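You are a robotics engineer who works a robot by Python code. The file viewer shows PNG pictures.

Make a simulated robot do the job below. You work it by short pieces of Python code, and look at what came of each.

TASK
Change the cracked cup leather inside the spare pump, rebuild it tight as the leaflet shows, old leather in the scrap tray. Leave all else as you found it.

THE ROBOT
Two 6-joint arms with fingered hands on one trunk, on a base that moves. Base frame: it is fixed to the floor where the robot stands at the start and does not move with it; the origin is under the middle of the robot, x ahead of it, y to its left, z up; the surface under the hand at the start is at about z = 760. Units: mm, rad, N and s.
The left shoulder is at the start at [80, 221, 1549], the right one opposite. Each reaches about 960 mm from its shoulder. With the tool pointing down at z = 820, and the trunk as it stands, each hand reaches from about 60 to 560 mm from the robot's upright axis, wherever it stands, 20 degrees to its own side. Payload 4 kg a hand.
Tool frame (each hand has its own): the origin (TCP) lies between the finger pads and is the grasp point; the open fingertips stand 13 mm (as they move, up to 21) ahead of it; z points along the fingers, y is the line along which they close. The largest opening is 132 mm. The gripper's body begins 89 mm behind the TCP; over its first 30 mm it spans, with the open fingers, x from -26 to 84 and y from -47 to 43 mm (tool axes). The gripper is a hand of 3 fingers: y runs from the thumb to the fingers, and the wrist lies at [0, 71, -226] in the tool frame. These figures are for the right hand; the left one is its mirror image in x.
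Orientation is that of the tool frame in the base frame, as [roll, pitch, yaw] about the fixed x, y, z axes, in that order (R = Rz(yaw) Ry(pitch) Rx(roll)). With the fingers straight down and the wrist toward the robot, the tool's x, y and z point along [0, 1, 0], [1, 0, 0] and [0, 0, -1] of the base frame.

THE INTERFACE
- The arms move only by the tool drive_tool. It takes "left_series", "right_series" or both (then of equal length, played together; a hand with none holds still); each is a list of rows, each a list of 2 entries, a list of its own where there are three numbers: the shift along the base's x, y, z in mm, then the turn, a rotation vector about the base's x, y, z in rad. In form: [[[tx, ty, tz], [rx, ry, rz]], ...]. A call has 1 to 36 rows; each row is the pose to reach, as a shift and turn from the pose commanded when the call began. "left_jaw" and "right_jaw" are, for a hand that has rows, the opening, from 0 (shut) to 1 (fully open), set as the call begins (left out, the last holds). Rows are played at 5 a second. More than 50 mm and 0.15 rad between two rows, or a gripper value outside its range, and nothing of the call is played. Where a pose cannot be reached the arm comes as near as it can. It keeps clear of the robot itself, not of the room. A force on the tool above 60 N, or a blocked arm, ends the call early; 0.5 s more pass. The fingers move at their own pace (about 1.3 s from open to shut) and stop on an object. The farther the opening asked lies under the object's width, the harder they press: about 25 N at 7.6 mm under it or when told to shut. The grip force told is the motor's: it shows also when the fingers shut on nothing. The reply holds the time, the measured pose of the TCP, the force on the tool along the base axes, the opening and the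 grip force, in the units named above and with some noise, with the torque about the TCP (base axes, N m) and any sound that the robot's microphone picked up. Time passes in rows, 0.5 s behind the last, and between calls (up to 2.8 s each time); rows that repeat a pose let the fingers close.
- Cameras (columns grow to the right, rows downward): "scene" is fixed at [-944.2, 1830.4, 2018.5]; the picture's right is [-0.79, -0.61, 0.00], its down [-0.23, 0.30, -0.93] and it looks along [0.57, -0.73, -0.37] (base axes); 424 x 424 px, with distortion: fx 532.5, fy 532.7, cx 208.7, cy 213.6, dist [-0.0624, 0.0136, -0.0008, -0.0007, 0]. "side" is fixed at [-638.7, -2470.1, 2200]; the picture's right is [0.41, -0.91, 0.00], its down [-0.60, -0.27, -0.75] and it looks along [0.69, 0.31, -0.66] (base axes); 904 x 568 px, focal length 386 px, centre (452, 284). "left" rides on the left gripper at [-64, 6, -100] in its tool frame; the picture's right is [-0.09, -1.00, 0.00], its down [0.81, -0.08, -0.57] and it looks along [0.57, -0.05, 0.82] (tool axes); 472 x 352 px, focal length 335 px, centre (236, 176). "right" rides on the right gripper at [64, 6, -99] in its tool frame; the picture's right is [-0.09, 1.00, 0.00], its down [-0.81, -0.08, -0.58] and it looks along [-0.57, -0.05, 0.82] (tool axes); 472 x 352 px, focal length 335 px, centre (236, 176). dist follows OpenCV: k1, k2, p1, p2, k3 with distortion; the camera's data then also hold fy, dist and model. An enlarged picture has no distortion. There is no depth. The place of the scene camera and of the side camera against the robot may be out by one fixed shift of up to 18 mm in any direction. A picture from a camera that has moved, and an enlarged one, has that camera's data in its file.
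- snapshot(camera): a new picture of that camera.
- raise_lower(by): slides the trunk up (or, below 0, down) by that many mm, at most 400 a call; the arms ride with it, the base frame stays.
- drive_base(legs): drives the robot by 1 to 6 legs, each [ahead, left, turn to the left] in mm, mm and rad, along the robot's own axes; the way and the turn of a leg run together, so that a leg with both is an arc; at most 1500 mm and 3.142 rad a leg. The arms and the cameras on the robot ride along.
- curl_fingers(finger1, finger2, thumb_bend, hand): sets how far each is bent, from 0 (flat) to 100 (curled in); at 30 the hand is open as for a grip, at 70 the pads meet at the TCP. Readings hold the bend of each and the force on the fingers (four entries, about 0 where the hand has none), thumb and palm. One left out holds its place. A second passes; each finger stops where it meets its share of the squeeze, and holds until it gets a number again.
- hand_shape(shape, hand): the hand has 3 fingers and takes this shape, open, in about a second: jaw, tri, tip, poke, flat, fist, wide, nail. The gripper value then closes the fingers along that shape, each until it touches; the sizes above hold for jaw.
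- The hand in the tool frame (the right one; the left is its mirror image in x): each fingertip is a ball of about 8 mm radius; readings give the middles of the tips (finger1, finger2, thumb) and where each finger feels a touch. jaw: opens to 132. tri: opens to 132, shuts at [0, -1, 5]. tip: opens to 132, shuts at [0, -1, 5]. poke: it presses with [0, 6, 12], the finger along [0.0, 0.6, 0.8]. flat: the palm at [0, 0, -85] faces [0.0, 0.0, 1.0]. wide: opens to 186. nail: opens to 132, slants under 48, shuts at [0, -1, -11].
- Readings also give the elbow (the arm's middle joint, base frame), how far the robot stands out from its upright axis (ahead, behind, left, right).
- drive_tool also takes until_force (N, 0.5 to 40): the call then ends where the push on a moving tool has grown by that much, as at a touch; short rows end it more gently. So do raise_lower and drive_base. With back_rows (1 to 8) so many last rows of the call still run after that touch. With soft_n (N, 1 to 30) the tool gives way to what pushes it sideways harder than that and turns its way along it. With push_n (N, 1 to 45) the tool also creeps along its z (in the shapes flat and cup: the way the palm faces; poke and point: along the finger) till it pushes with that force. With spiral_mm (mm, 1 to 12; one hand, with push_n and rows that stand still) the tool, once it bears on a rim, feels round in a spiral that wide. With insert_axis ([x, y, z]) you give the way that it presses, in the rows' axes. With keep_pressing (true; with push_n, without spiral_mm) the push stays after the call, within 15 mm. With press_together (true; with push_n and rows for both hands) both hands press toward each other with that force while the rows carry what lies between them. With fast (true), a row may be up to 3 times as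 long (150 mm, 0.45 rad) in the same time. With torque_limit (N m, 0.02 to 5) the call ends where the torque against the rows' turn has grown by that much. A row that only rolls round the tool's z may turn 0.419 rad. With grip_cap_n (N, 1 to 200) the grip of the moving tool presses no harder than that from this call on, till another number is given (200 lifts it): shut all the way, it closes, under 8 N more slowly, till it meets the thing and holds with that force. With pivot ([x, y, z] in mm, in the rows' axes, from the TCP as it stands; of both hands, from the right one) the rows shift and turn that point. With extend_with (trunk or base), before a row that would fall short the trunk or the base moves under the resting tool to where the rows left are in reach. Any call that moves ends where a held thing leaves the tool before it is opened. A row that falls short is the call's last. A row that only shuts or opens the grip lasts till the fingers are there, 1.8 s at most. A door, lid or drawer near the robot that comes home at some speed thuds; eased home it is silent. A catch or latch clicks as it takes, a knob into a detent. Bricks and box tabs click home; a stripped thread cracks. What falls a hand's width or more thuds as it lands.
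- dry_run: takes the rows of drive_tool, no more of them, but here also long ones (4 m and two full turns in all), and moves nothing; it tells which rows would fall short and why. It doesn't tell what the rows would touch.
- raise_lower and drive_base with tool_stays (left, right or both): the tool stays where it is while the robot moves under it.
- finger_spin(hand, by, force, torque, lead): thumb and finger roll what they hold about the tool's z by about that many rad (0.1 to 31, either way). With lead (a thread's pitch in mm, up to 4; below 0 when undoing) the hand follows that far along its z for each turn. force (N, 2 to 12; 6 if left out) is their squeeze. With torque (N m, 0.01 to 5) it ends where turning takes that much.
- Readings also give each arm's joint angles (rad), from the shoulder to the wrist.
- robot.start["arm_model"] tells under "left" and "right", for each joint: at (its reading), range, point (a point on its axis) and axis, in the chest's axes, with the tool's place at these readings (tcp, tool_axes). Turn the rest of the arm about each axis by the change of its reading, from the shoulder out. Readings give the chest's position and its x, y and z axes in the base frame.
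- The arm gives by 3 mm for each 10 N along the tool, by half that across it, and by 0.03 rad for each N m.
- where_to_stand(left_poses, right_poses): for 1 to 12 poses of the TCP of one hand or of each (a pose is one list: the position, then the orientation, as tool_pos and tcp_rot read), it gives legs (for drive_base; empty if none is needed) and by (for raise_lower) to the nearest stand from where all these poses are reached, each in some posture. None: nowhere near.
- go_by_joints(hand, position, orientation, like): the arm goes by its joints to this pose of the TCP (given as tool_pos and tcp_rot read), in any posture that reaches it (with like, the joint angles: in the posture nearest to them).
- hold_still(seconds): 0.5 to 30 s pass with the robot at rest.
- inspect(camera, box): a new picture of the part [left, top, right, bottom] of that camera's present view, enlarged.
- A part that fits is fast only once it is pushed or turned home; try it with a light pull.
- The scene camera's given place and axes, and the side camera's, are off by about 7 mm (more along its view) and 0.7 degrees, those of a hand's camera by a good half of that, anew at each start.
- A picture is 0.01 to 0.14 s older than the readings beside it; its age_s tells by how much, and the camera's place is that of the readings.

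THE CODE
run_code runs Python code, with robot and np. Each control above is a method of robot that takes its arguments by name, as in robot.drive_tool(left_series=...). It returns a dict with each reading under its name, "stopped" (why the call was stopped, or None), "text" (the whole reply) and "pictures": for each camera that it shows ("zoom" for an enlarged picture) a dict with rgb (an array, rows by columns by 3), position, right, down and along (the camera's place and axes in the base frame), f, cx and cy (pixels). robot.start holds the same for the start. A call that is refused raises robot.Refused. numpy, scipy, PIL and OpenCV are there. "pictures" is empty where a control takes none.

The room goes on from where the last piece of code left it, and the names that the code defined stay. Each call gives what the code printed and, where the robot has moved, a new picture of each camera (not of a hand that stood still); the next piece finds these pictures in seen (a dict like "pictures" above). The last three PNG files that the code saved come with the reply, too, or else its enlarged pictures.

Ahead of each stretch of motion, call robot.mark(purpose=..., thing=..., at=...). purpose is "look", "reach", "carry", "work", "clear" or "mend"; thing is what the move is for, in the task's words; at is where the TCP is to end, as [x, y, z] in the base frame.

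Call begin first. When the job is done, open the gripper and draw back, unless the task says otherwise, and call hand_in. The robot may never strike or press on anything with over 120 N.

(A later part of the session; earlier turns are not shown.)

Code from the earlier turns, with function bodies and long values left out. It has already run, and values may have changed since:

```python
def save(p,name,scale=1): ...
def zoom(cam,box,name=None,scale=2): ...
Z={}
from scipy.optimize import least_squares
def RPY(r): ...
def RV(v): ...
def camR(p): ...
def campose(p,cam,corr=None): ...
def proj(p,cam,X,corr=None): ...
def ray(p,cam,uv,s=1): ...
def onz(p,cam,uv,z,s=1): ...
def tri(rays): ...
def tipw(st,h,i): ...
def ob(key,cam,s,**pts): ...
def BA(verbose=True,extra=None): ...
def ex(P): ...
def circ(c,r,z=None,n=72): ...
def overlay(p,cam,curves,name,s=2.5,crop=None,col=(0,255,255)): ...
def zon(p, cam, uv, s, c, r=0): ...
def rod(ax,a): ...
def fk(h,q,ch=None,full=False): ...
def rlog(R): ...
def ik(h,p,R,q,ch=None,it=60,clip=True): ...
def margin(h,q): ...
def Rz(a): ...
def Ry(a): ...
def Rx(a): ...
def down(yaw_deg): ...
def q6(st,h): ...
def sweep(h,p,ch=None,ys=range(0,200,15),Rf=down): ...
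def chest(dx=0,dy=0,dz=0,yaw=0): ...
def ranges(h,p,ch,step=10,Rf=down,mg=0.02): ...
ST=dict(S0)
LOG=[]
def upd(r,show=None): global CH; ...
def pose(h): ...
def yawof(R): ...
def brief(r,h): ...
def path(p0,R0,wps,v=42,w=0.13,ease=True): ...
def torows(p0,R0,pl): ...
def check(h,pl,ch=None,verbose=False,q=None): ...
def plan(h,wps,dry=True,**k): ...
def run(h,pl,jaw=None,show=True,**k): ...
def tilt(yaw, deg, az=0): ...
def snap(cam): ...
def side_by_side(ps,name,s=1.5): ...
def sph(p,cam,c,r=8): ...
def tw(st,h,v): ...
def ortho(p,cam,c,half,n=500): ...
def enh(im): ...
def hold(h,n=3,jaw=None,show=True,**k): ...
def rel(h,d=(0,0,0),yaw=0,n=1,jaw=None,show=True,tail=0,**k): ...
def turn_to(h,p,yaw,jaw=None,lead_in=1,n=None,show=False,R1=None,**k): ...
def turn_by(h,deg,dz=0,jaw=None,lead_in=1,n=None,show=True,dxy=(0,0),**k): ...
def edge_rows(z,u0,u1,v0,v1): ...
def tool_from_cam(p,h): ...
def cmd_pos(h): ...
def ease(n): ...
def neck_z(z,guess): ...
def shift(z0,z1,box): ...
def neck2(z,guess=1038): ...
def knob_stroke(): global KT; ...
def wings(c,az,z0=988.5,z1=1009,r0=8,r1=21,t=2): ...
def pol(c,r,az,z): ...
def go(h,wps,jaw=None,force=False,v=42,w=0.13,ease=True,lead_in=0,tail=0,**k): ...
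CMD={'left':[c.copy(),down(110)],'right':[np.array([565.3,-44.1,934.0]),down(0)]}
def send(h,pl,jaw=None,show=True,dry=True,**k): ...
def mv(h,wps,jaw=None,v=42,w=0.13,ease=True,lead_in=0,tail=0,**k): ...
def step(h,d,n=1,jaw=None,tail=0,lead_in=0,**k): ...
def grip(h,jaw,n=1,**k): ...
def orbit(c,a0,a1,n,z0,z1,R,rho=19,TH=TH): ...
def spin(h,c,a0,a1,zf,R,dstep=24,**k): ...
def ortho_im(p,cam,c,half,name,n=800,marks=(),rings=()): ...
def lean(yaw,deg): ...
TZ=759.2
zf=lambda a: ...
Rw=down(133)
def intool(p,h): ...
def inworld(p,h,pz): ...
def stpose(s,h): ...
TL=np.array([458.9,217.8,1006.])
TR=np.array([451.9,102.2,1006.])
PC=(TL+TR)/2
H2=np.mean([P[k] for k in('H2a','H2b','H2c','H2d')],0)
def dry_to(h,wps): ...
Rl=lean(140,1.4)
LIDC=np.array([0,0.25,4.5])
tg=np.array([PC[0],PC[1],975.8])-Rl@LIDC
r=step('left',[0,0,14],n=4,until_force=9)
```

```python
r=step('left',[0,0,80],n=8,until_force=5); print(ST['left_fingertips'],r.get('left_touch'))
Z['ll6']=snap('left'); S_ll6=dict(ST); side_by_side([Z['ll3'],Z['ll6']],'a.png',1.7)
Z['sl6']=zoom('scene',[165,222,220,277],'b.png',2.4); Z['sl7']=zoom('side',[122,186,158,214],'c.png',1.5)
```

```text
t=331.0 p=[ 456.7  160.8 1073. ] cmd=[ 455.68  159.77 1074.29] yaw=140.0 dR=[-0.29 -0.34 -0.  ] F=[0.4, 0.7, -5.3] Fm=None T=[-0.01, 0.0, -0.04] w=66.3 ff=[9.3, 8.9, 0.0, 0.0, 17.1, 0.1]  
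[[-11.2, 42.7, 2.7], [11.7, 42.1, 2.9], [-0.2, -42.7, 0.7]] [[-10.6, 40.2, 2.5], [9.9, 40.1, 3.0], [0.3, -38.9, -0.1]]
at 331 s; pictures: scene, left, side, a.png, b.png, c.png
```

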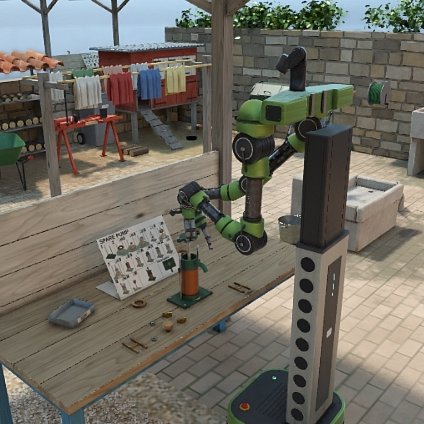

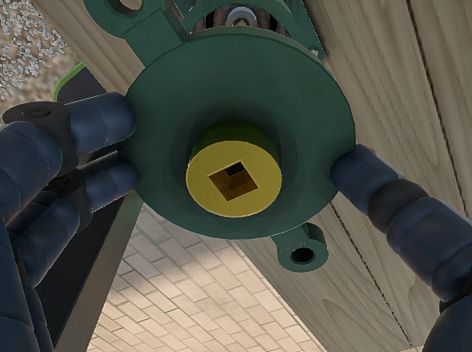

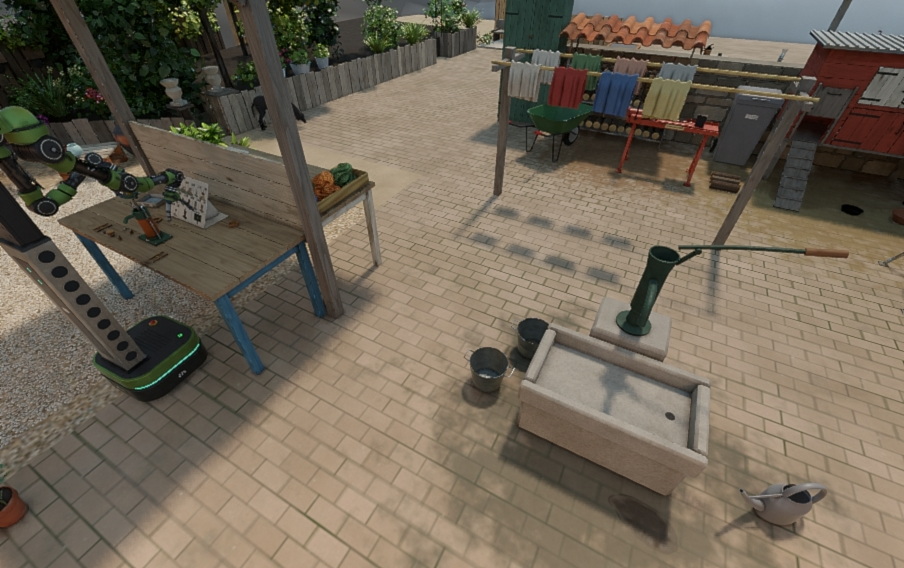

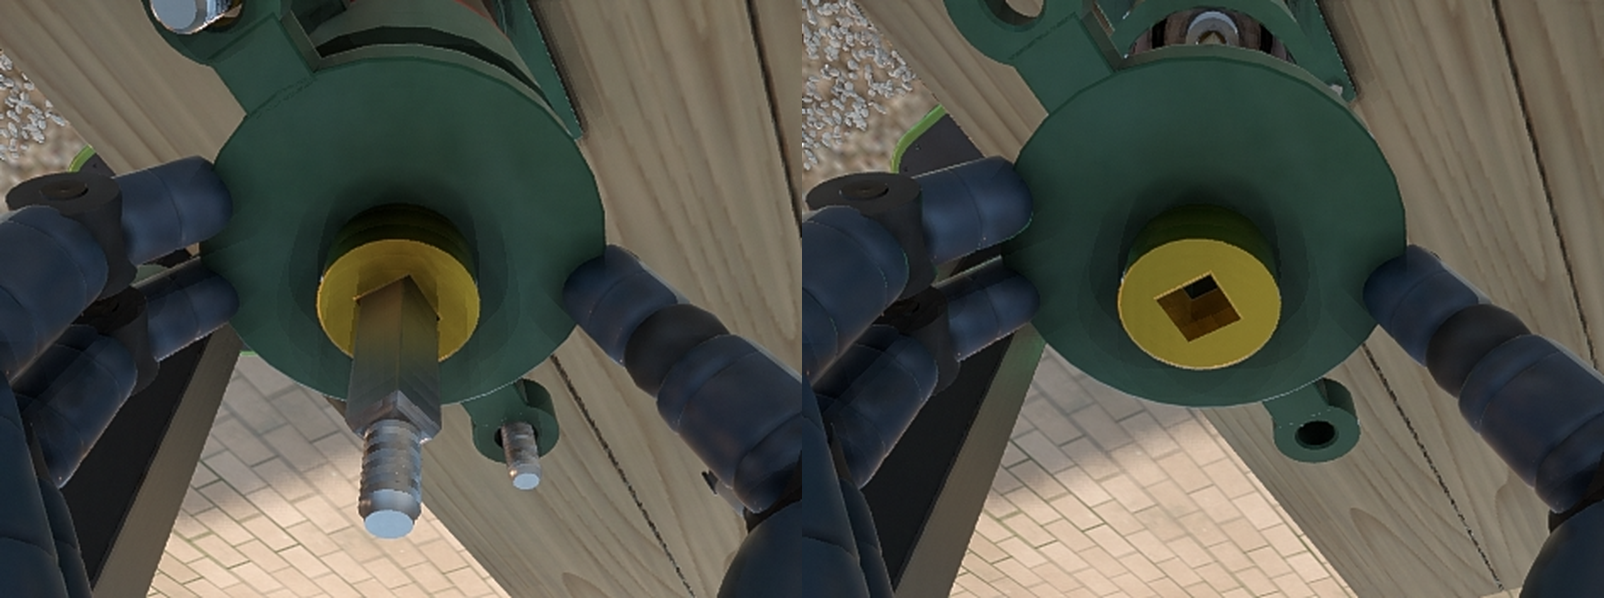

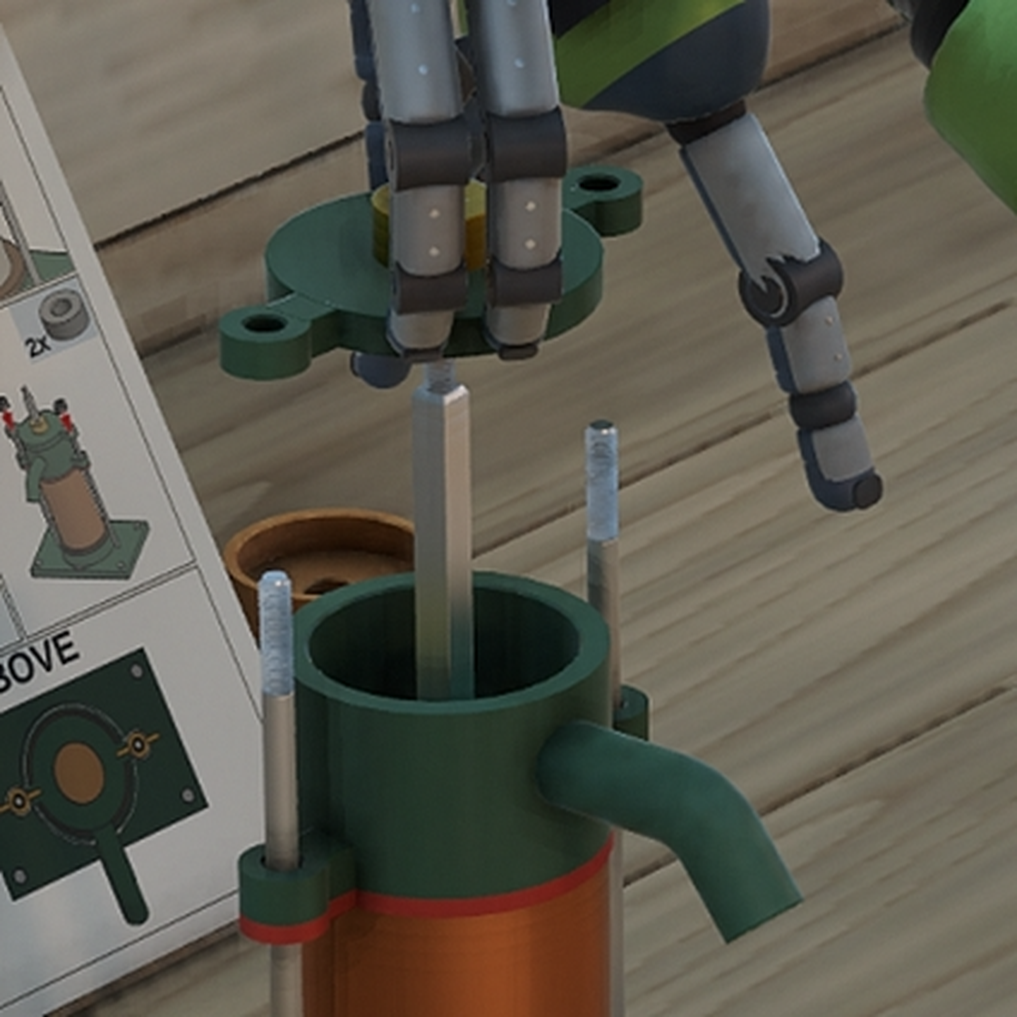

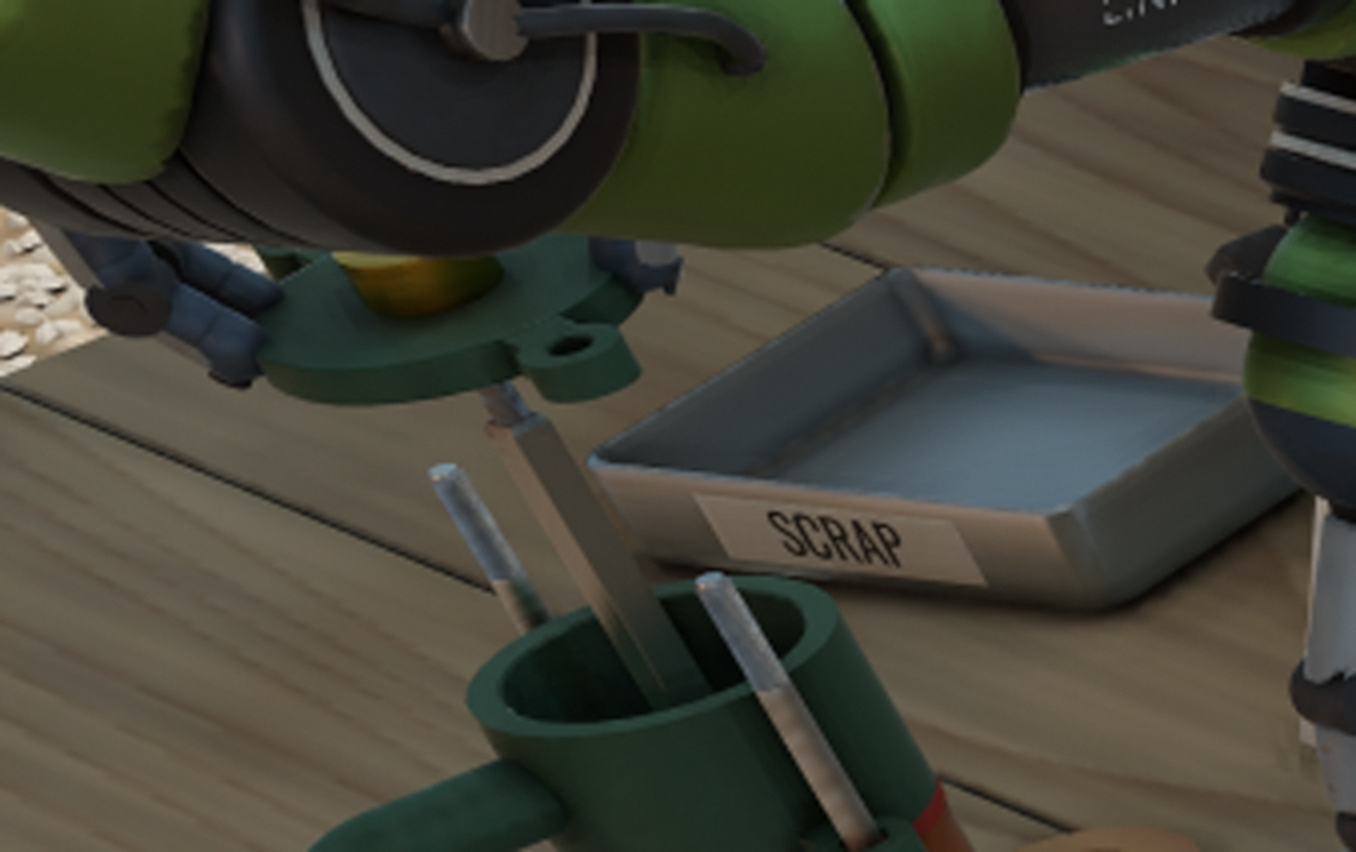

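```python
Z['in0']=zoom('left',[180,0,300,45],'b.png',2.5)
Rl2=lean(95,1.4)
robot.mark(purpose='carry',thing='pump lid',at=[321,-48,778])
r=mv('left',[([420,90,1078],lean(130,1.4)),([350,-20,1000],lean(108,1.4)),([H2[0],H2[1],860],Rl2),([H2[0],H2[1],792],Rl2)],v=32,w=0.1)
Z['ll7']=snap('left'); S_ll7=dict(ST); side_by_side([Z['ll6'],Z['ll7']],'a.png',1.7)
Z['sl8']=zoom('side',[135,235,180,275],'c.png',1.3)
```

```text
t=333.8 p=[342.3 -30.2 969.3] cmd=[341.73 -30.1  969.04] yaw=104.4 dR=[0. 0. 0.] F=[1.1, 0.0, -0.1] Fm=None T=[-0.02, 0.04, 0.0] w=59.6 ff=[0.1, 0.1, 0.1, 0.0, 0.0, 0.1] STOP stopped in row 12 (left hand): the held thing left the tool; the comma ['heard: thud']
at 334 s; pictures: scene, left, side, b.png, a.png, c.png
```

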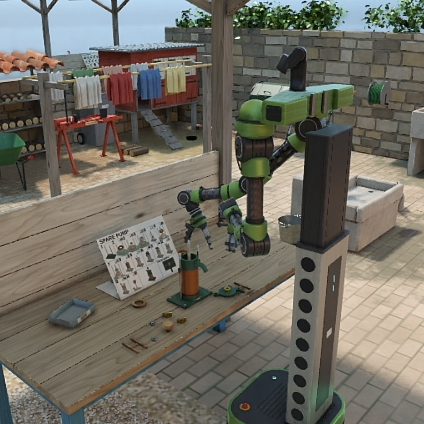

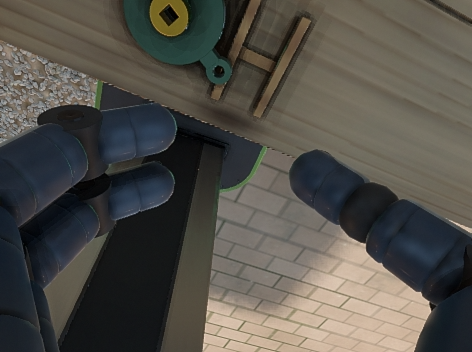

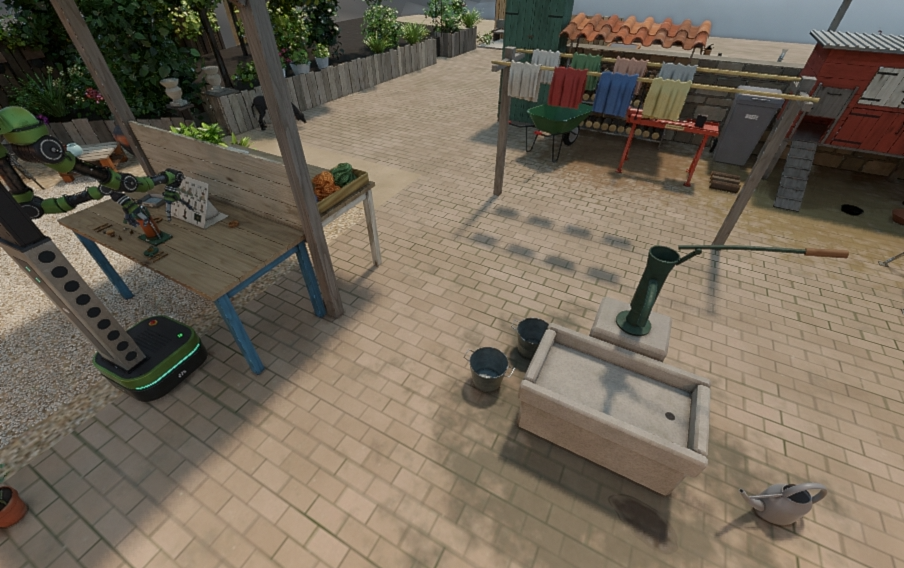

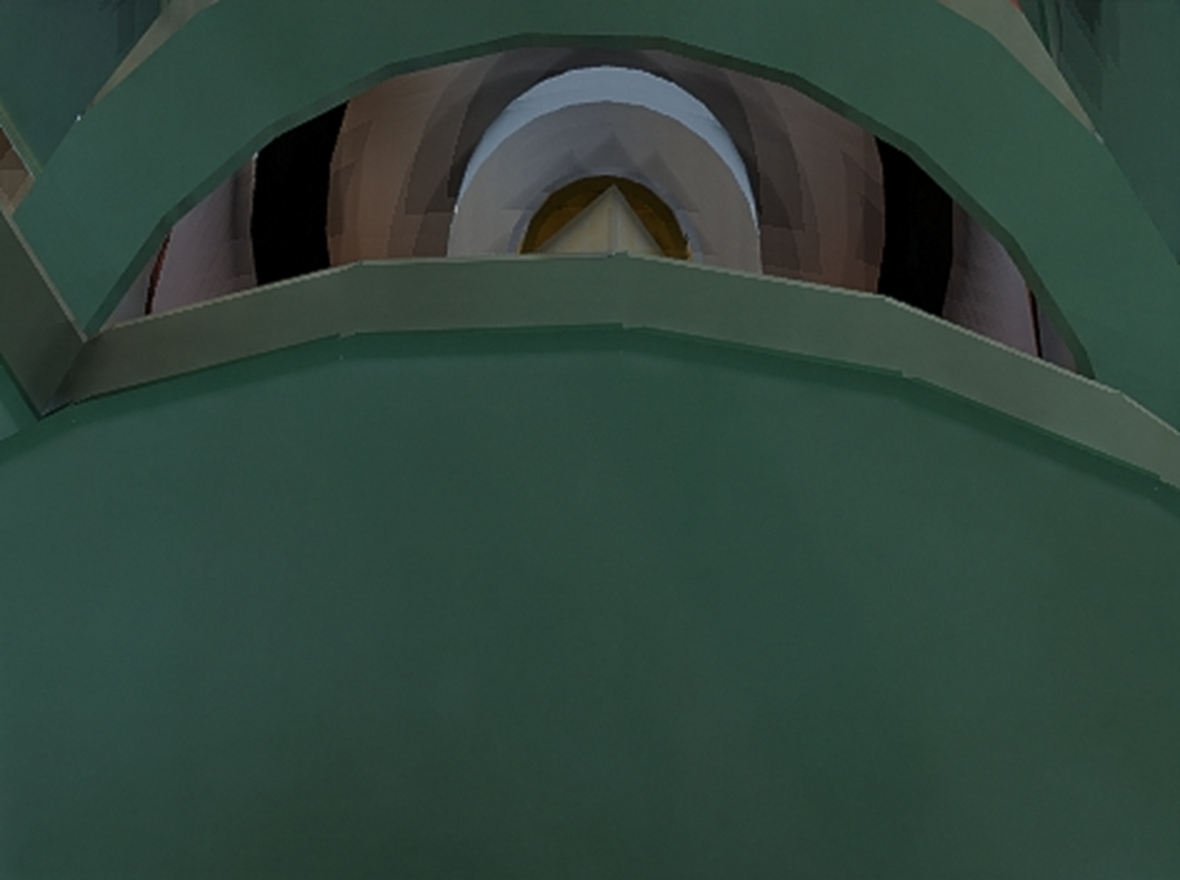

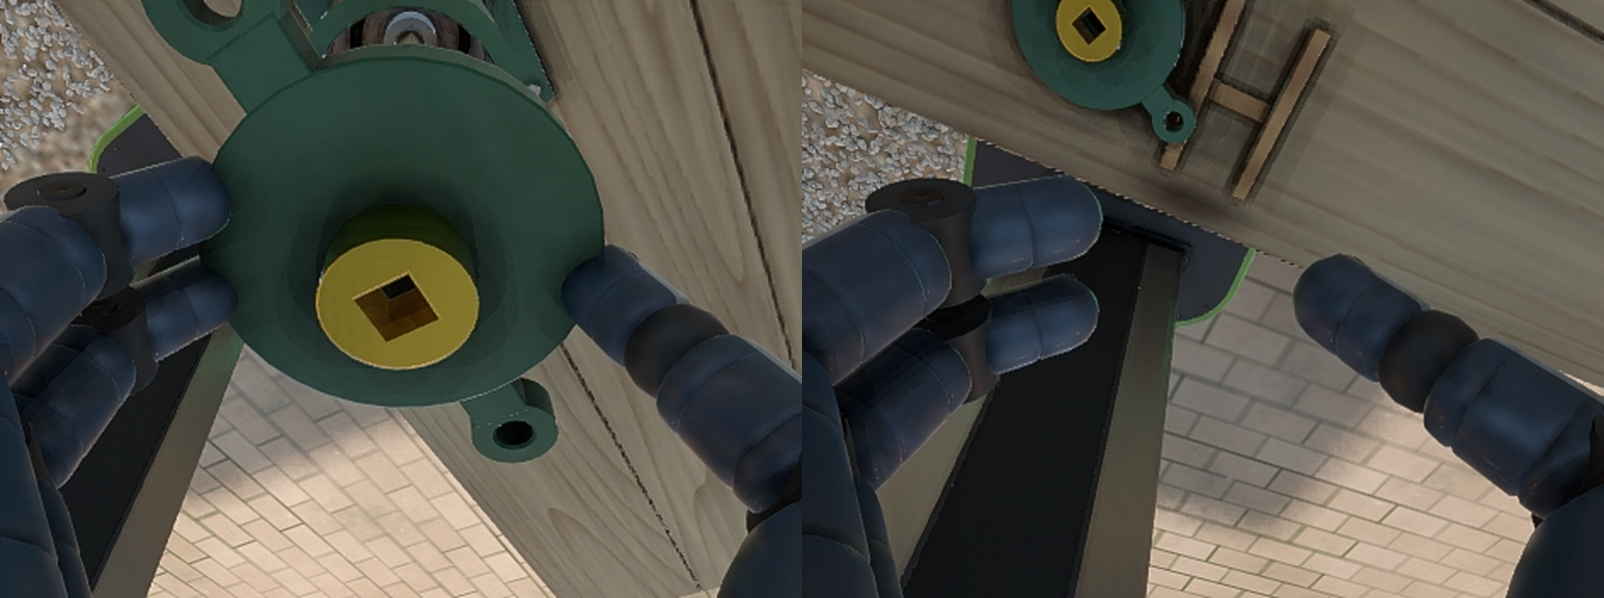

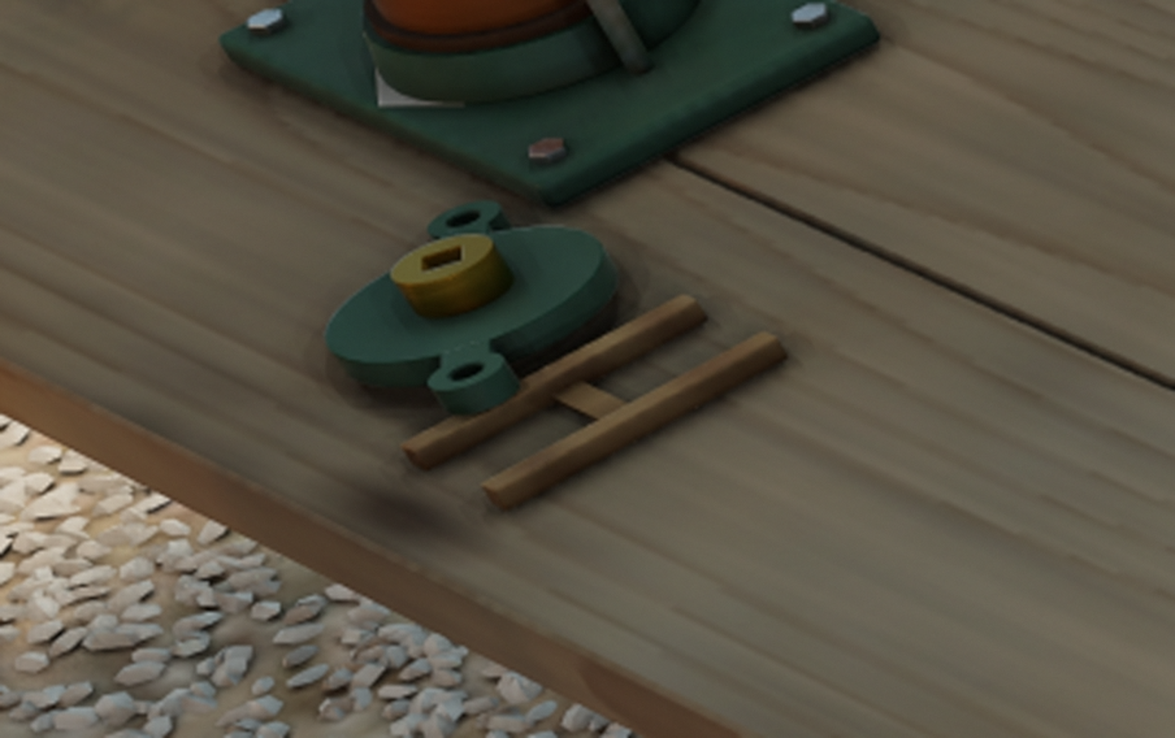

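```python
print(LOG[-1]['text'])
Z['lid_s']=zoom('scene',[208,272,248,312],'a.png',2.4)
Z['lid_h']=zoom('left',[110,0,320,130],'b.png',2.5)
Z['bore']=zoom('scene',[172,232,208,268])
def square(c,a,z,az=86.5):
    return np.array([pol(c,a*0.7071,az+45+90*i,z) for i in range(5)])
overlay(Z['bore'],'scene',[circ(PC,41.5,969),circ(PC,35,969),square(PC,11,1034),square(PC,11,990),circ(PC,3,1050.5)],'c.png',3)
```

```text
t: 333.8
left_tool_pos: [342.3, -30.2, 969.3]
left_tcp_rot: [3.121, -0.001, -2.89]
left_contact_force: [1.1, 0.0, -0.1]
left_torque: [-0.02, 0.04, 0.0]
left_grip_width: 59.6
left_gripper_force: 14.9
left_shape: nail
left_bend: [57.0, 56.0, 48.0]
left_finger forces: [0.1, 0.1, 0.1, 0.0, 0.0, 0.1]
left_fingertips: [[-11.8, 32.4, -3.0], [11.9, 33.1, -0.7], [0.2, -29.5, -4.5]]
left_joint angles: [-0.656, -0.197, 0.0, 1.948, 0.422, -1.216, 2.44]
left_elbow: [51.5, 243.8, 1174.2]
right_tool_pos: [564.9, -44.9, 932.6]
right_tcp_rot: [-3.14, 0.0, 1.571]
right_contact_force: [0.4, 0.8, -0.5]
right_torque: [0.03, -0.02, 0.01]
right_grip_width: 131.7
right_gripper_force: 0.2
right_shape: jaw
right_bend: [30.0, 30.0, 30.0]
right_finger forces: [0.0, 0.1, 0.1, 0.1, 0.0, 0.1]
right_fingertips: [[12.0, 73.4, 5.6], [-12.0, 74.0, 5.1], [-0.3, -74.3, 3.3]]
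right_joint angles: [-0.307, 0.644, 0.0, 0.705, 0.216, -2.014, 0.333]
right_elbow: [324.8, -142.0, 1271.8]
left joints allow a turn about the tool's z of: [1.222, -0.349]
trunk travel left (down, up): [-802.0, 38.0]
robot x, y, heading: [-0.5, 2.1, 0.001]
stands out: [699.0, 290.0, 322.0, 310.0]
chest position: [3.0, 0.7, 1549.7]
chest axes: [[1.0, 0.0, -0.0022], [0.0, 1.0, -0.0003], [0.0022, 0.0003, 1.0]]
heard: thud
stopped in row 12 (left hand): the held thing left the tool; the commanded pose is now the measured one
at 334 s; pictures: a.png, b.png, c.png
```

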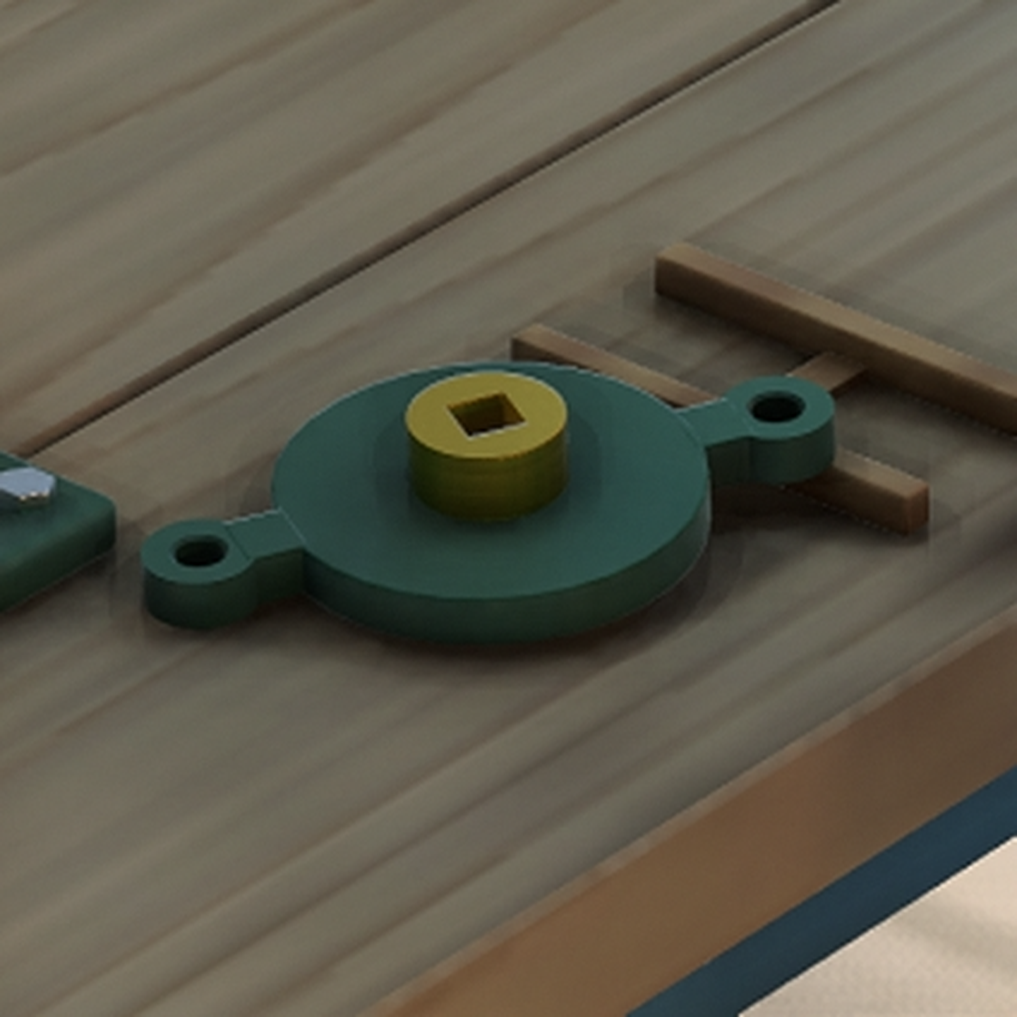

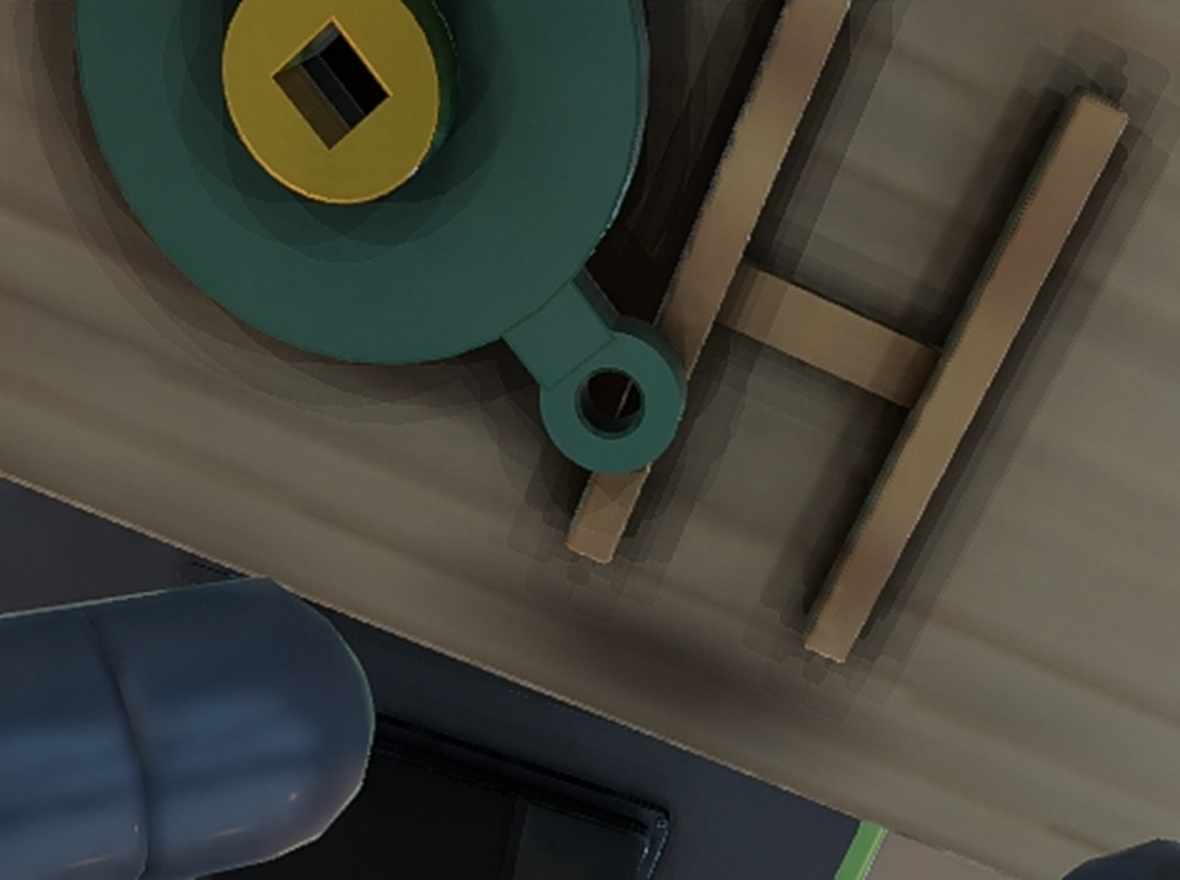

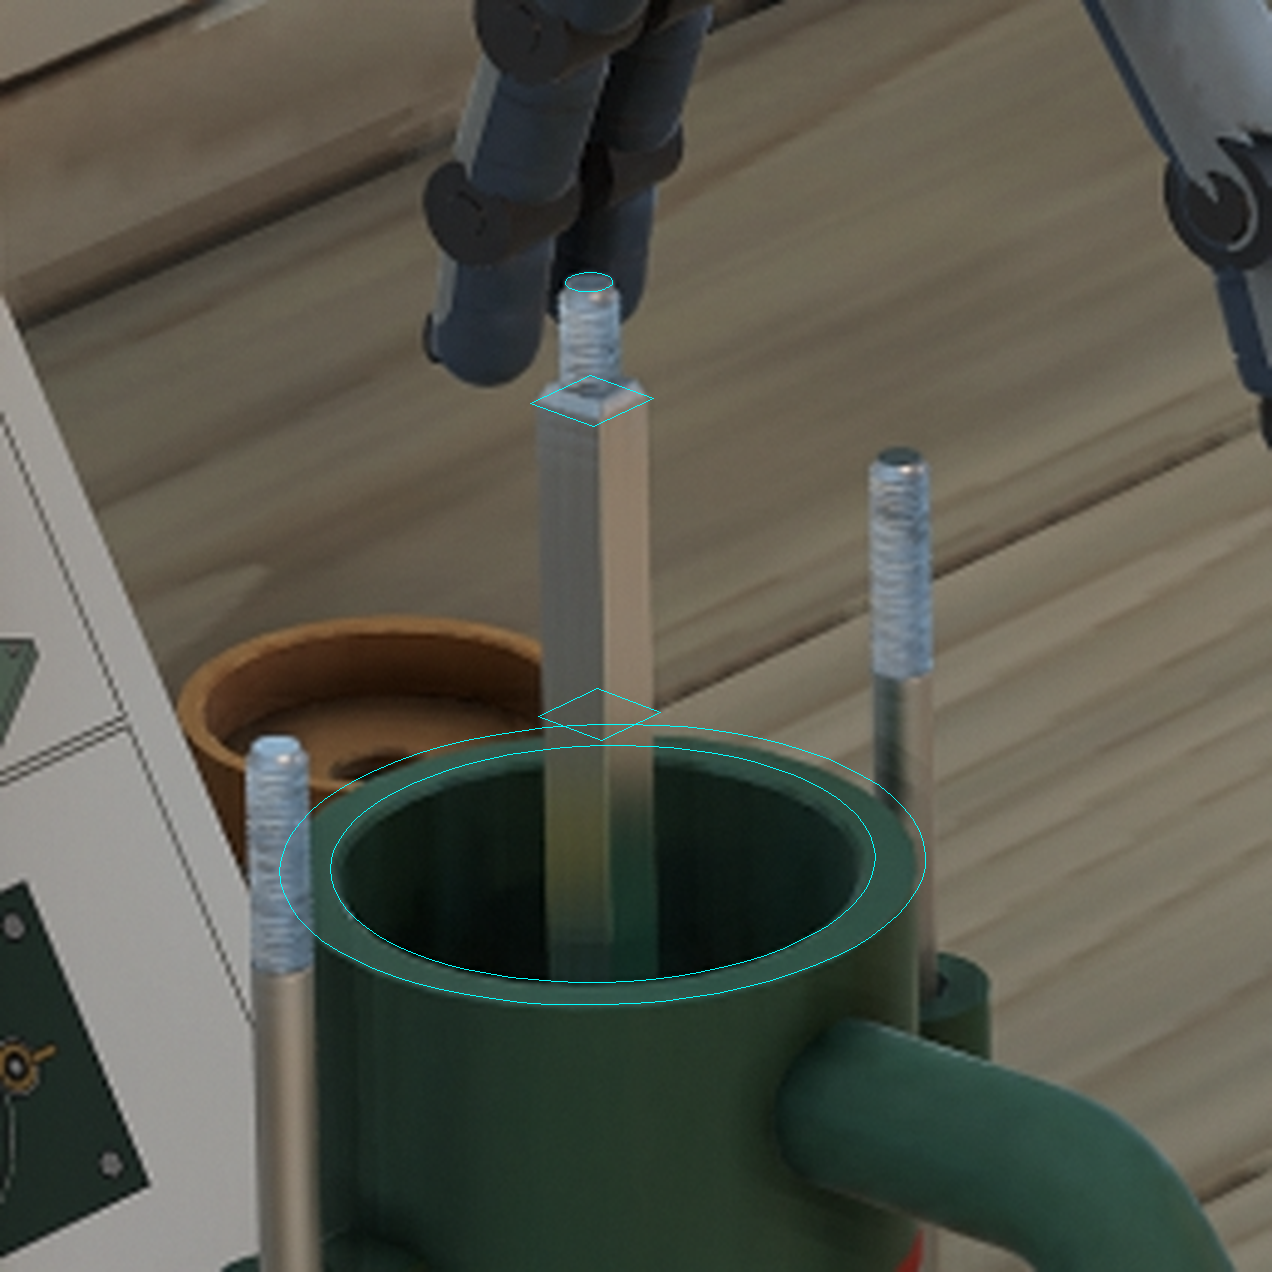

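```python
def fitcirc(obs,c0,r0,fixz=None):
    # obs: list of (pic,cam,uv,scale); horizontal circle
    def res(x):
        z=fixz if fixz is not None else x[3]
        return [np.linalg.norm(onz(p,c,uv,z,s)[:2]-x[:2])-x[2] for p,c,uv,s in obs]
    s=least_squares(res,[c0[0],c0[1],r0]+([] if fixz is not None else [c0[2]])); return s.x,np.abs(s.fun).max()
top_side=[(Z['si_lea'],'side',uv,1.2) for uv in [(696,424),(712,392),(760,364),(820,353),(870,360),(893,385),(870,420),(810,447),(750,458),(712,450)]]
bot_side=[(Z['si_lea'],'side',uv,1.2) for uv in [(722,478),(760,491),(820,482),(880,450),(903,425)]]
top_sc=[(Z['bore'],'scene',uv,3) for uv in [(181,716),(210,665),(290,630),(390,618),(480,627),(535,646),(205,757)]]
x,e=fitcirc(top_side+top_sc,[784,-178,776],32); print('top',x,e); LEA=x
print('bottom',fitcirc(bot_side,[784,-178,759],32,fixz=TZ))
for z in (755,757,759,761): print(z,[round(np.linalg.norm(onz(p,c,uv,z,s)[:2]-x[:2]),1) for p,c,uv,s in bot_side])
ro=[(Z['l0'],'left',uv,3) for uv in [(574,545),(680,463),(785,545),(680,633),(605,487),(755,487),(605,610),(755,610)]]; ri=[(Z['l0'],'left',uv,3) for uv in [(616,550),(680,499),(744,550),(680,603)]]
print(fitcirc(ro,[600,351,769],30,fixz=769.3),fitcirc(ri,[600,351,769],18,fixz=769.3))
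RING=np.array([600.5,350.5,769.3])
def side(az,th,cam_top=True): return tilt(az+(90 if cam_top else -90),th,az)
for az in (2,-88):
    print('az',az); q=q6(ST,'left')
    for p,a in [([455,160,1012],az),([455,160,1100],az),([455,160,1180],az),([530,200,1180],az),([600,351,1100],az),([600,351,955],az)]:
        q,e=ik('left',np.array(p,float),side(a,68),q,clip=False,it=200); print(p,q,round(e,3),margin('left',q).min().round(2))
```

```text
top [ 780.88 -174.01   33.06  772.94] 1.8662458431565199
bottom (array([ 778.83, -174.88,   31.49]), np.float64(1.486214146628292))
755 [np.float64(30.6), np.float64(29.1), np.float64(25.8), np.float64(25.2), np.float64(30.3)]
757 [np.float64(31.3), np.float64(31.7), np.float64(29.4), np.float64(27.5), np.float64(30.8)]
759 [np.float64(32.4), np.float64(34.6), np.float64(33.1), np.float64(30.2), np.float64(31.7)]
761 [np.float64(33.9), np.float64(37.6), np.float64(36.8), np.float64(33.0), np.float64(33.0)]
(array([598.52, 353.31,  34.53]), np.float64(0.6407864521318132)) (array([598.44, 353.08,  20.91]), np.float64(0.12940401777376564))
az 2
[455, 160, 1012] [ 0.02 -0.54  1.89  1.38 -0.7   0.26] 0.0 0.61
[455, 160, 1100] [ 0.02 -0.59  2.18  1.13 -0.77  0.59] 0.0 0.39
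[455, 160, 1180] [ 0.02 -0.58  2.41  0.94 -0.89  0.87] 0.0 0.16
[530, 200, 1180] [ 0.18 -0.34  2.26  0.99 -1.07  0.86] 0.0 0.31
[600, 351, 1100] [ 0.56 -0.04  1.75  1.23 -1.32  0.49] 0.0 0.69
[600, 351, 955] [ 0.56  0.03  1.24  1.37 -1.2   0.04] 0.0 0.81
az -88
[455, 160, 1012] [ 0.33  0.27  1.11  0.84 -2.42 -0.44] 0.0 -0.41
[455, 160, 1100] [ 0.33  0.23  1.43  1.16 -2.57 -0.06] 0.0 -0.57
[455, 160, 1180] [ 0.33  0.25  1.64  1.53 -2.63  0.38] 0.0 -0.62
[530, 200, 1180] [ 0.35  0.48  1.29  1.32 -2.63  0.13] 0.0 -0.63
[600, 351, 1100] [ 0.53  1.16 -0.17  0.33 -2.21 -1.04] 0.196 -0.21
[600, 351, 955] [ 0.53  1.01 -0.17  0.27 -2.07 -1.12] 0.461 -0.21
at 334 s; pictures: none, as the robot has not moved
```

```python
RING=np.array([599.3,352,769.3])
CMD['left'][1]=lean(104.4,1.4)@Rx(np.radians(0.3))
print(np.degrees(rlog(pose('left')[1]@CMD['left'][1].T)))
CMD['left'][1]=pose('left')[1]
Rp=side(2,68); RODC=np.array([0,-0.5,2.5]); tg=np.array([PC[0],PC[1],1012])-Rp@RODC
robot.mark(purpose='reach',thing='piston rod',at=tg.tolist())
r=upd(robot.hand_shape(shape='jaw',hand='left'))
r=mv('left',[([385,50,1035],tilt(98,30,-8)),([405,150,1040],side(2,62)),(tg-Rp[:,2]*24,Rp)],jaw=34,grip_cap_n=22,w=0.12)
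Z['lp1']=snap('left'); S_lp1=dict(ST); print(ST['left_fingertips'])
overlay(inworld(Z['lp1'],'left',pose('left')),'left',[circ(PC,41,969),circ(PC,33.5,969),square(PC,10,1034,92),square(PC,10,1012,92),circ(PC,3,1050.5),TL,TR]+[tipw(ST,'left',i) for i in range(3)],'a.png',2.5)
Z['sp1']=zoom('scene',[165,215,235,285],'b.png',2.2)
```

```text
[0.06 0.08 0.02]
t=338.1 p=[ 432.4  158.5 1023.6] cmd=[ 430.83  159.64 1021.93] yaw=92.2 dR=[-0.36 -0.03  0.19] F=[0.1, -0.4, -0.7] Fm=None T=[0.0, 0.01, 0.0] w=34.7 ff=[0.0, 0.1, 0.1, 0.0, 0.1, 0.0]  
[[-11.8, 25.1, 5.7], [11.5, 25.3, 5.3], [0.3, -26.4, 3.8]]
at 338 s; pictures: scene, left, side, a.png, b.png
```

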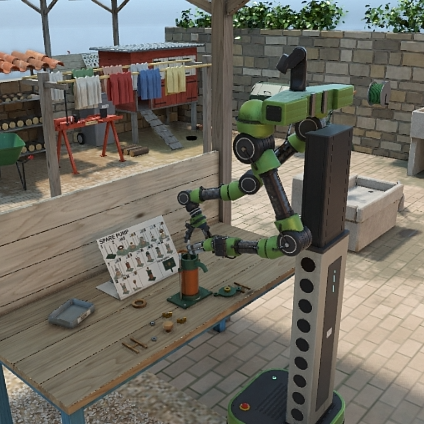

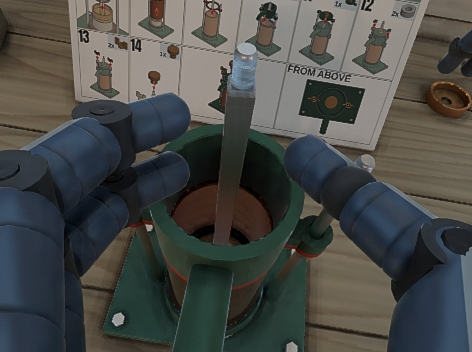

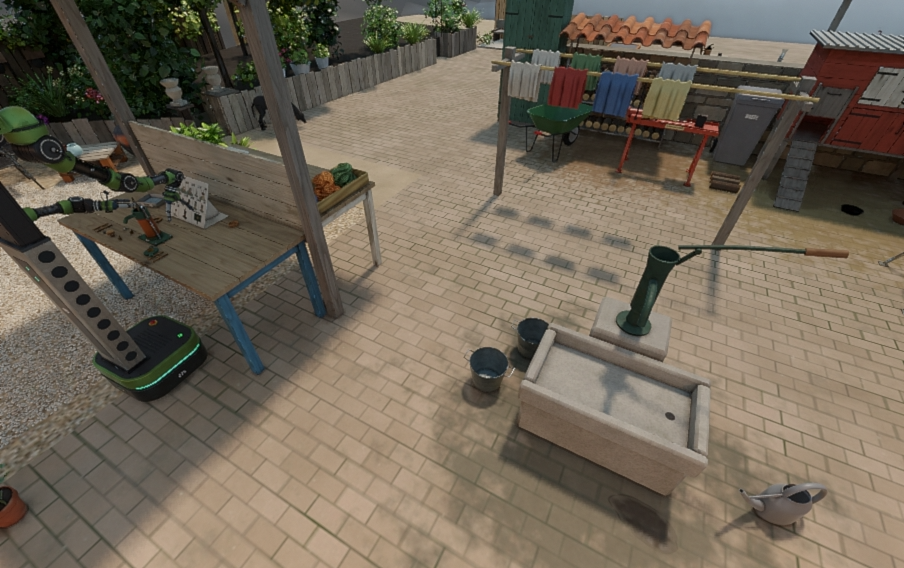

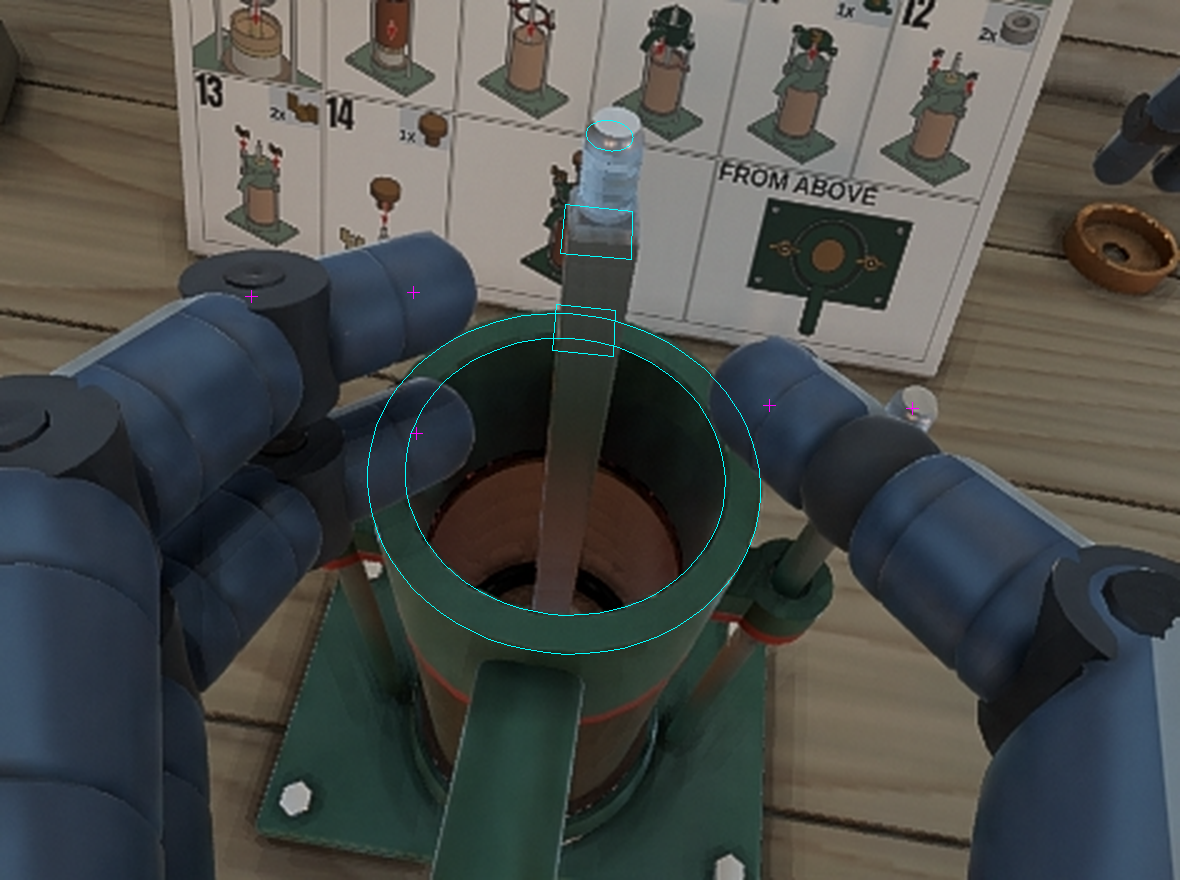

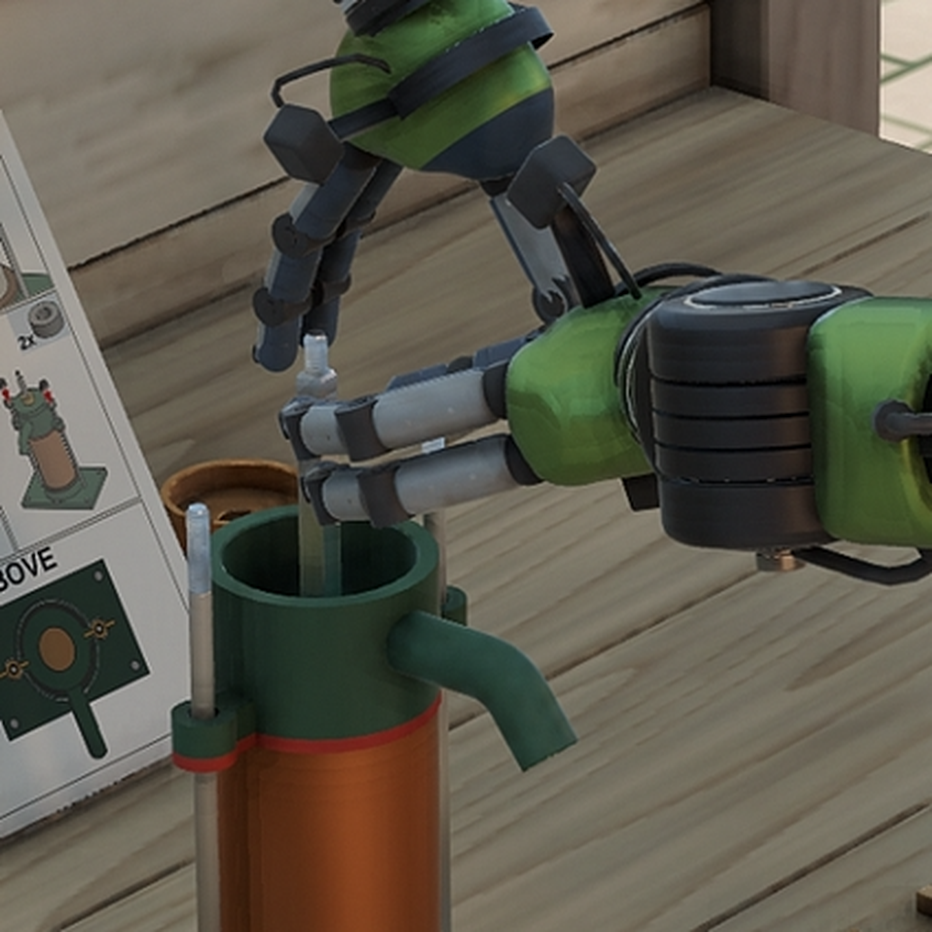

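```python
Z['lp1z']=zoom('left',[150,120,310,270]); overlay(inworld(Z['lp1z'],'left',pose('left')),'left',[circ(PC,33.5,969),circ(PC,33.5,917),circ(PC,33.5,913)],'c.png',2.5)
tg=np.array([PC[0]+0.7,PC[1]-0.3,1012])-Rp@RODC
r=mv('left',[(tg,Rp)],v=10)
r=grip('left',0,grip_cap_n=22); print(ST['left_fingertips'],r.get('left_touch'))
Z['lp2']=snap('left'); S_lp2=dict(ST); PIST_AT=(CMD['left'][0].copy(),Rp)
robot.mark(purpose='carry',thing='piston',at=(tg+[0,0,170]).tolist())
r=step('left',[0,0,30],n=6,until_force=12); print(ST['left_fingertips'],r.get('left_touch'))
Z['lp3']=snap('left'); S_lp3=dict(ST); side_by_side([Z['lp2'],Z['lp3']],'a.png',1.7)
```

```text
t=339.7 p=[ 454.1  160.5 1013.4] cmd=[ 453.77  160.12 1012.94] yaw=92.2 dR=[-0.34  0.03  0.24] F=[-0.2, -0.6, 0.6] Fm=None T=[0.03, -0.01, 0.01] w=34.7 ff=[0.0, 0.1, 0.0, 0.0, 0.1, 0.1]  
t=341.3 p=[ 454.4  160.6 1013. ] cmd=[ 453.77  160.12 1012.94] yaw=92.2 dR=[-0.25  0.04  0.23] F=[0.4, 0.5, -1.2] Fm=[-0.2, 0.09, 0.19] T=[0.03, 0.04, -0.03] w=7.0 ff=[7.9, 10.2, 0.1, 0.0, 17.9, 0.0]  
[[-11.8, 9.5, 4.8], [12.2, 10.2, 4.9], [-1.1, -10.2, 3.0]] [[-9.4, 5.5, 2.3], [13.0, 5.1, 4.8], [0.7, -4.7, 3.3]]
t=343.0 p=[ 453.4  160.4 1041.4] cmd=[ 453.77  160.12 1042.94] yaw=92.2 dR=[-0.06  0.16  0.19] F=[-1.0, -0.2, -6.6] Fm=None T=[0.1, 0.11, -0.02] w=6.3 ff=[7.4, 13.9, 0.0, 0.0, 18.9, 0.0]  
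[[-11.7, 6.5, 4.1], [12.3, 11.3, 5.5], [0.1, -9.9, 1.9]] [[-9.7, 5.9, -3.0], [11.2, 5.9, 5.9], [-0.1, -4.4, 1.9]]
at 343 s; pictures: scene, left, side, c.png, a.png
```

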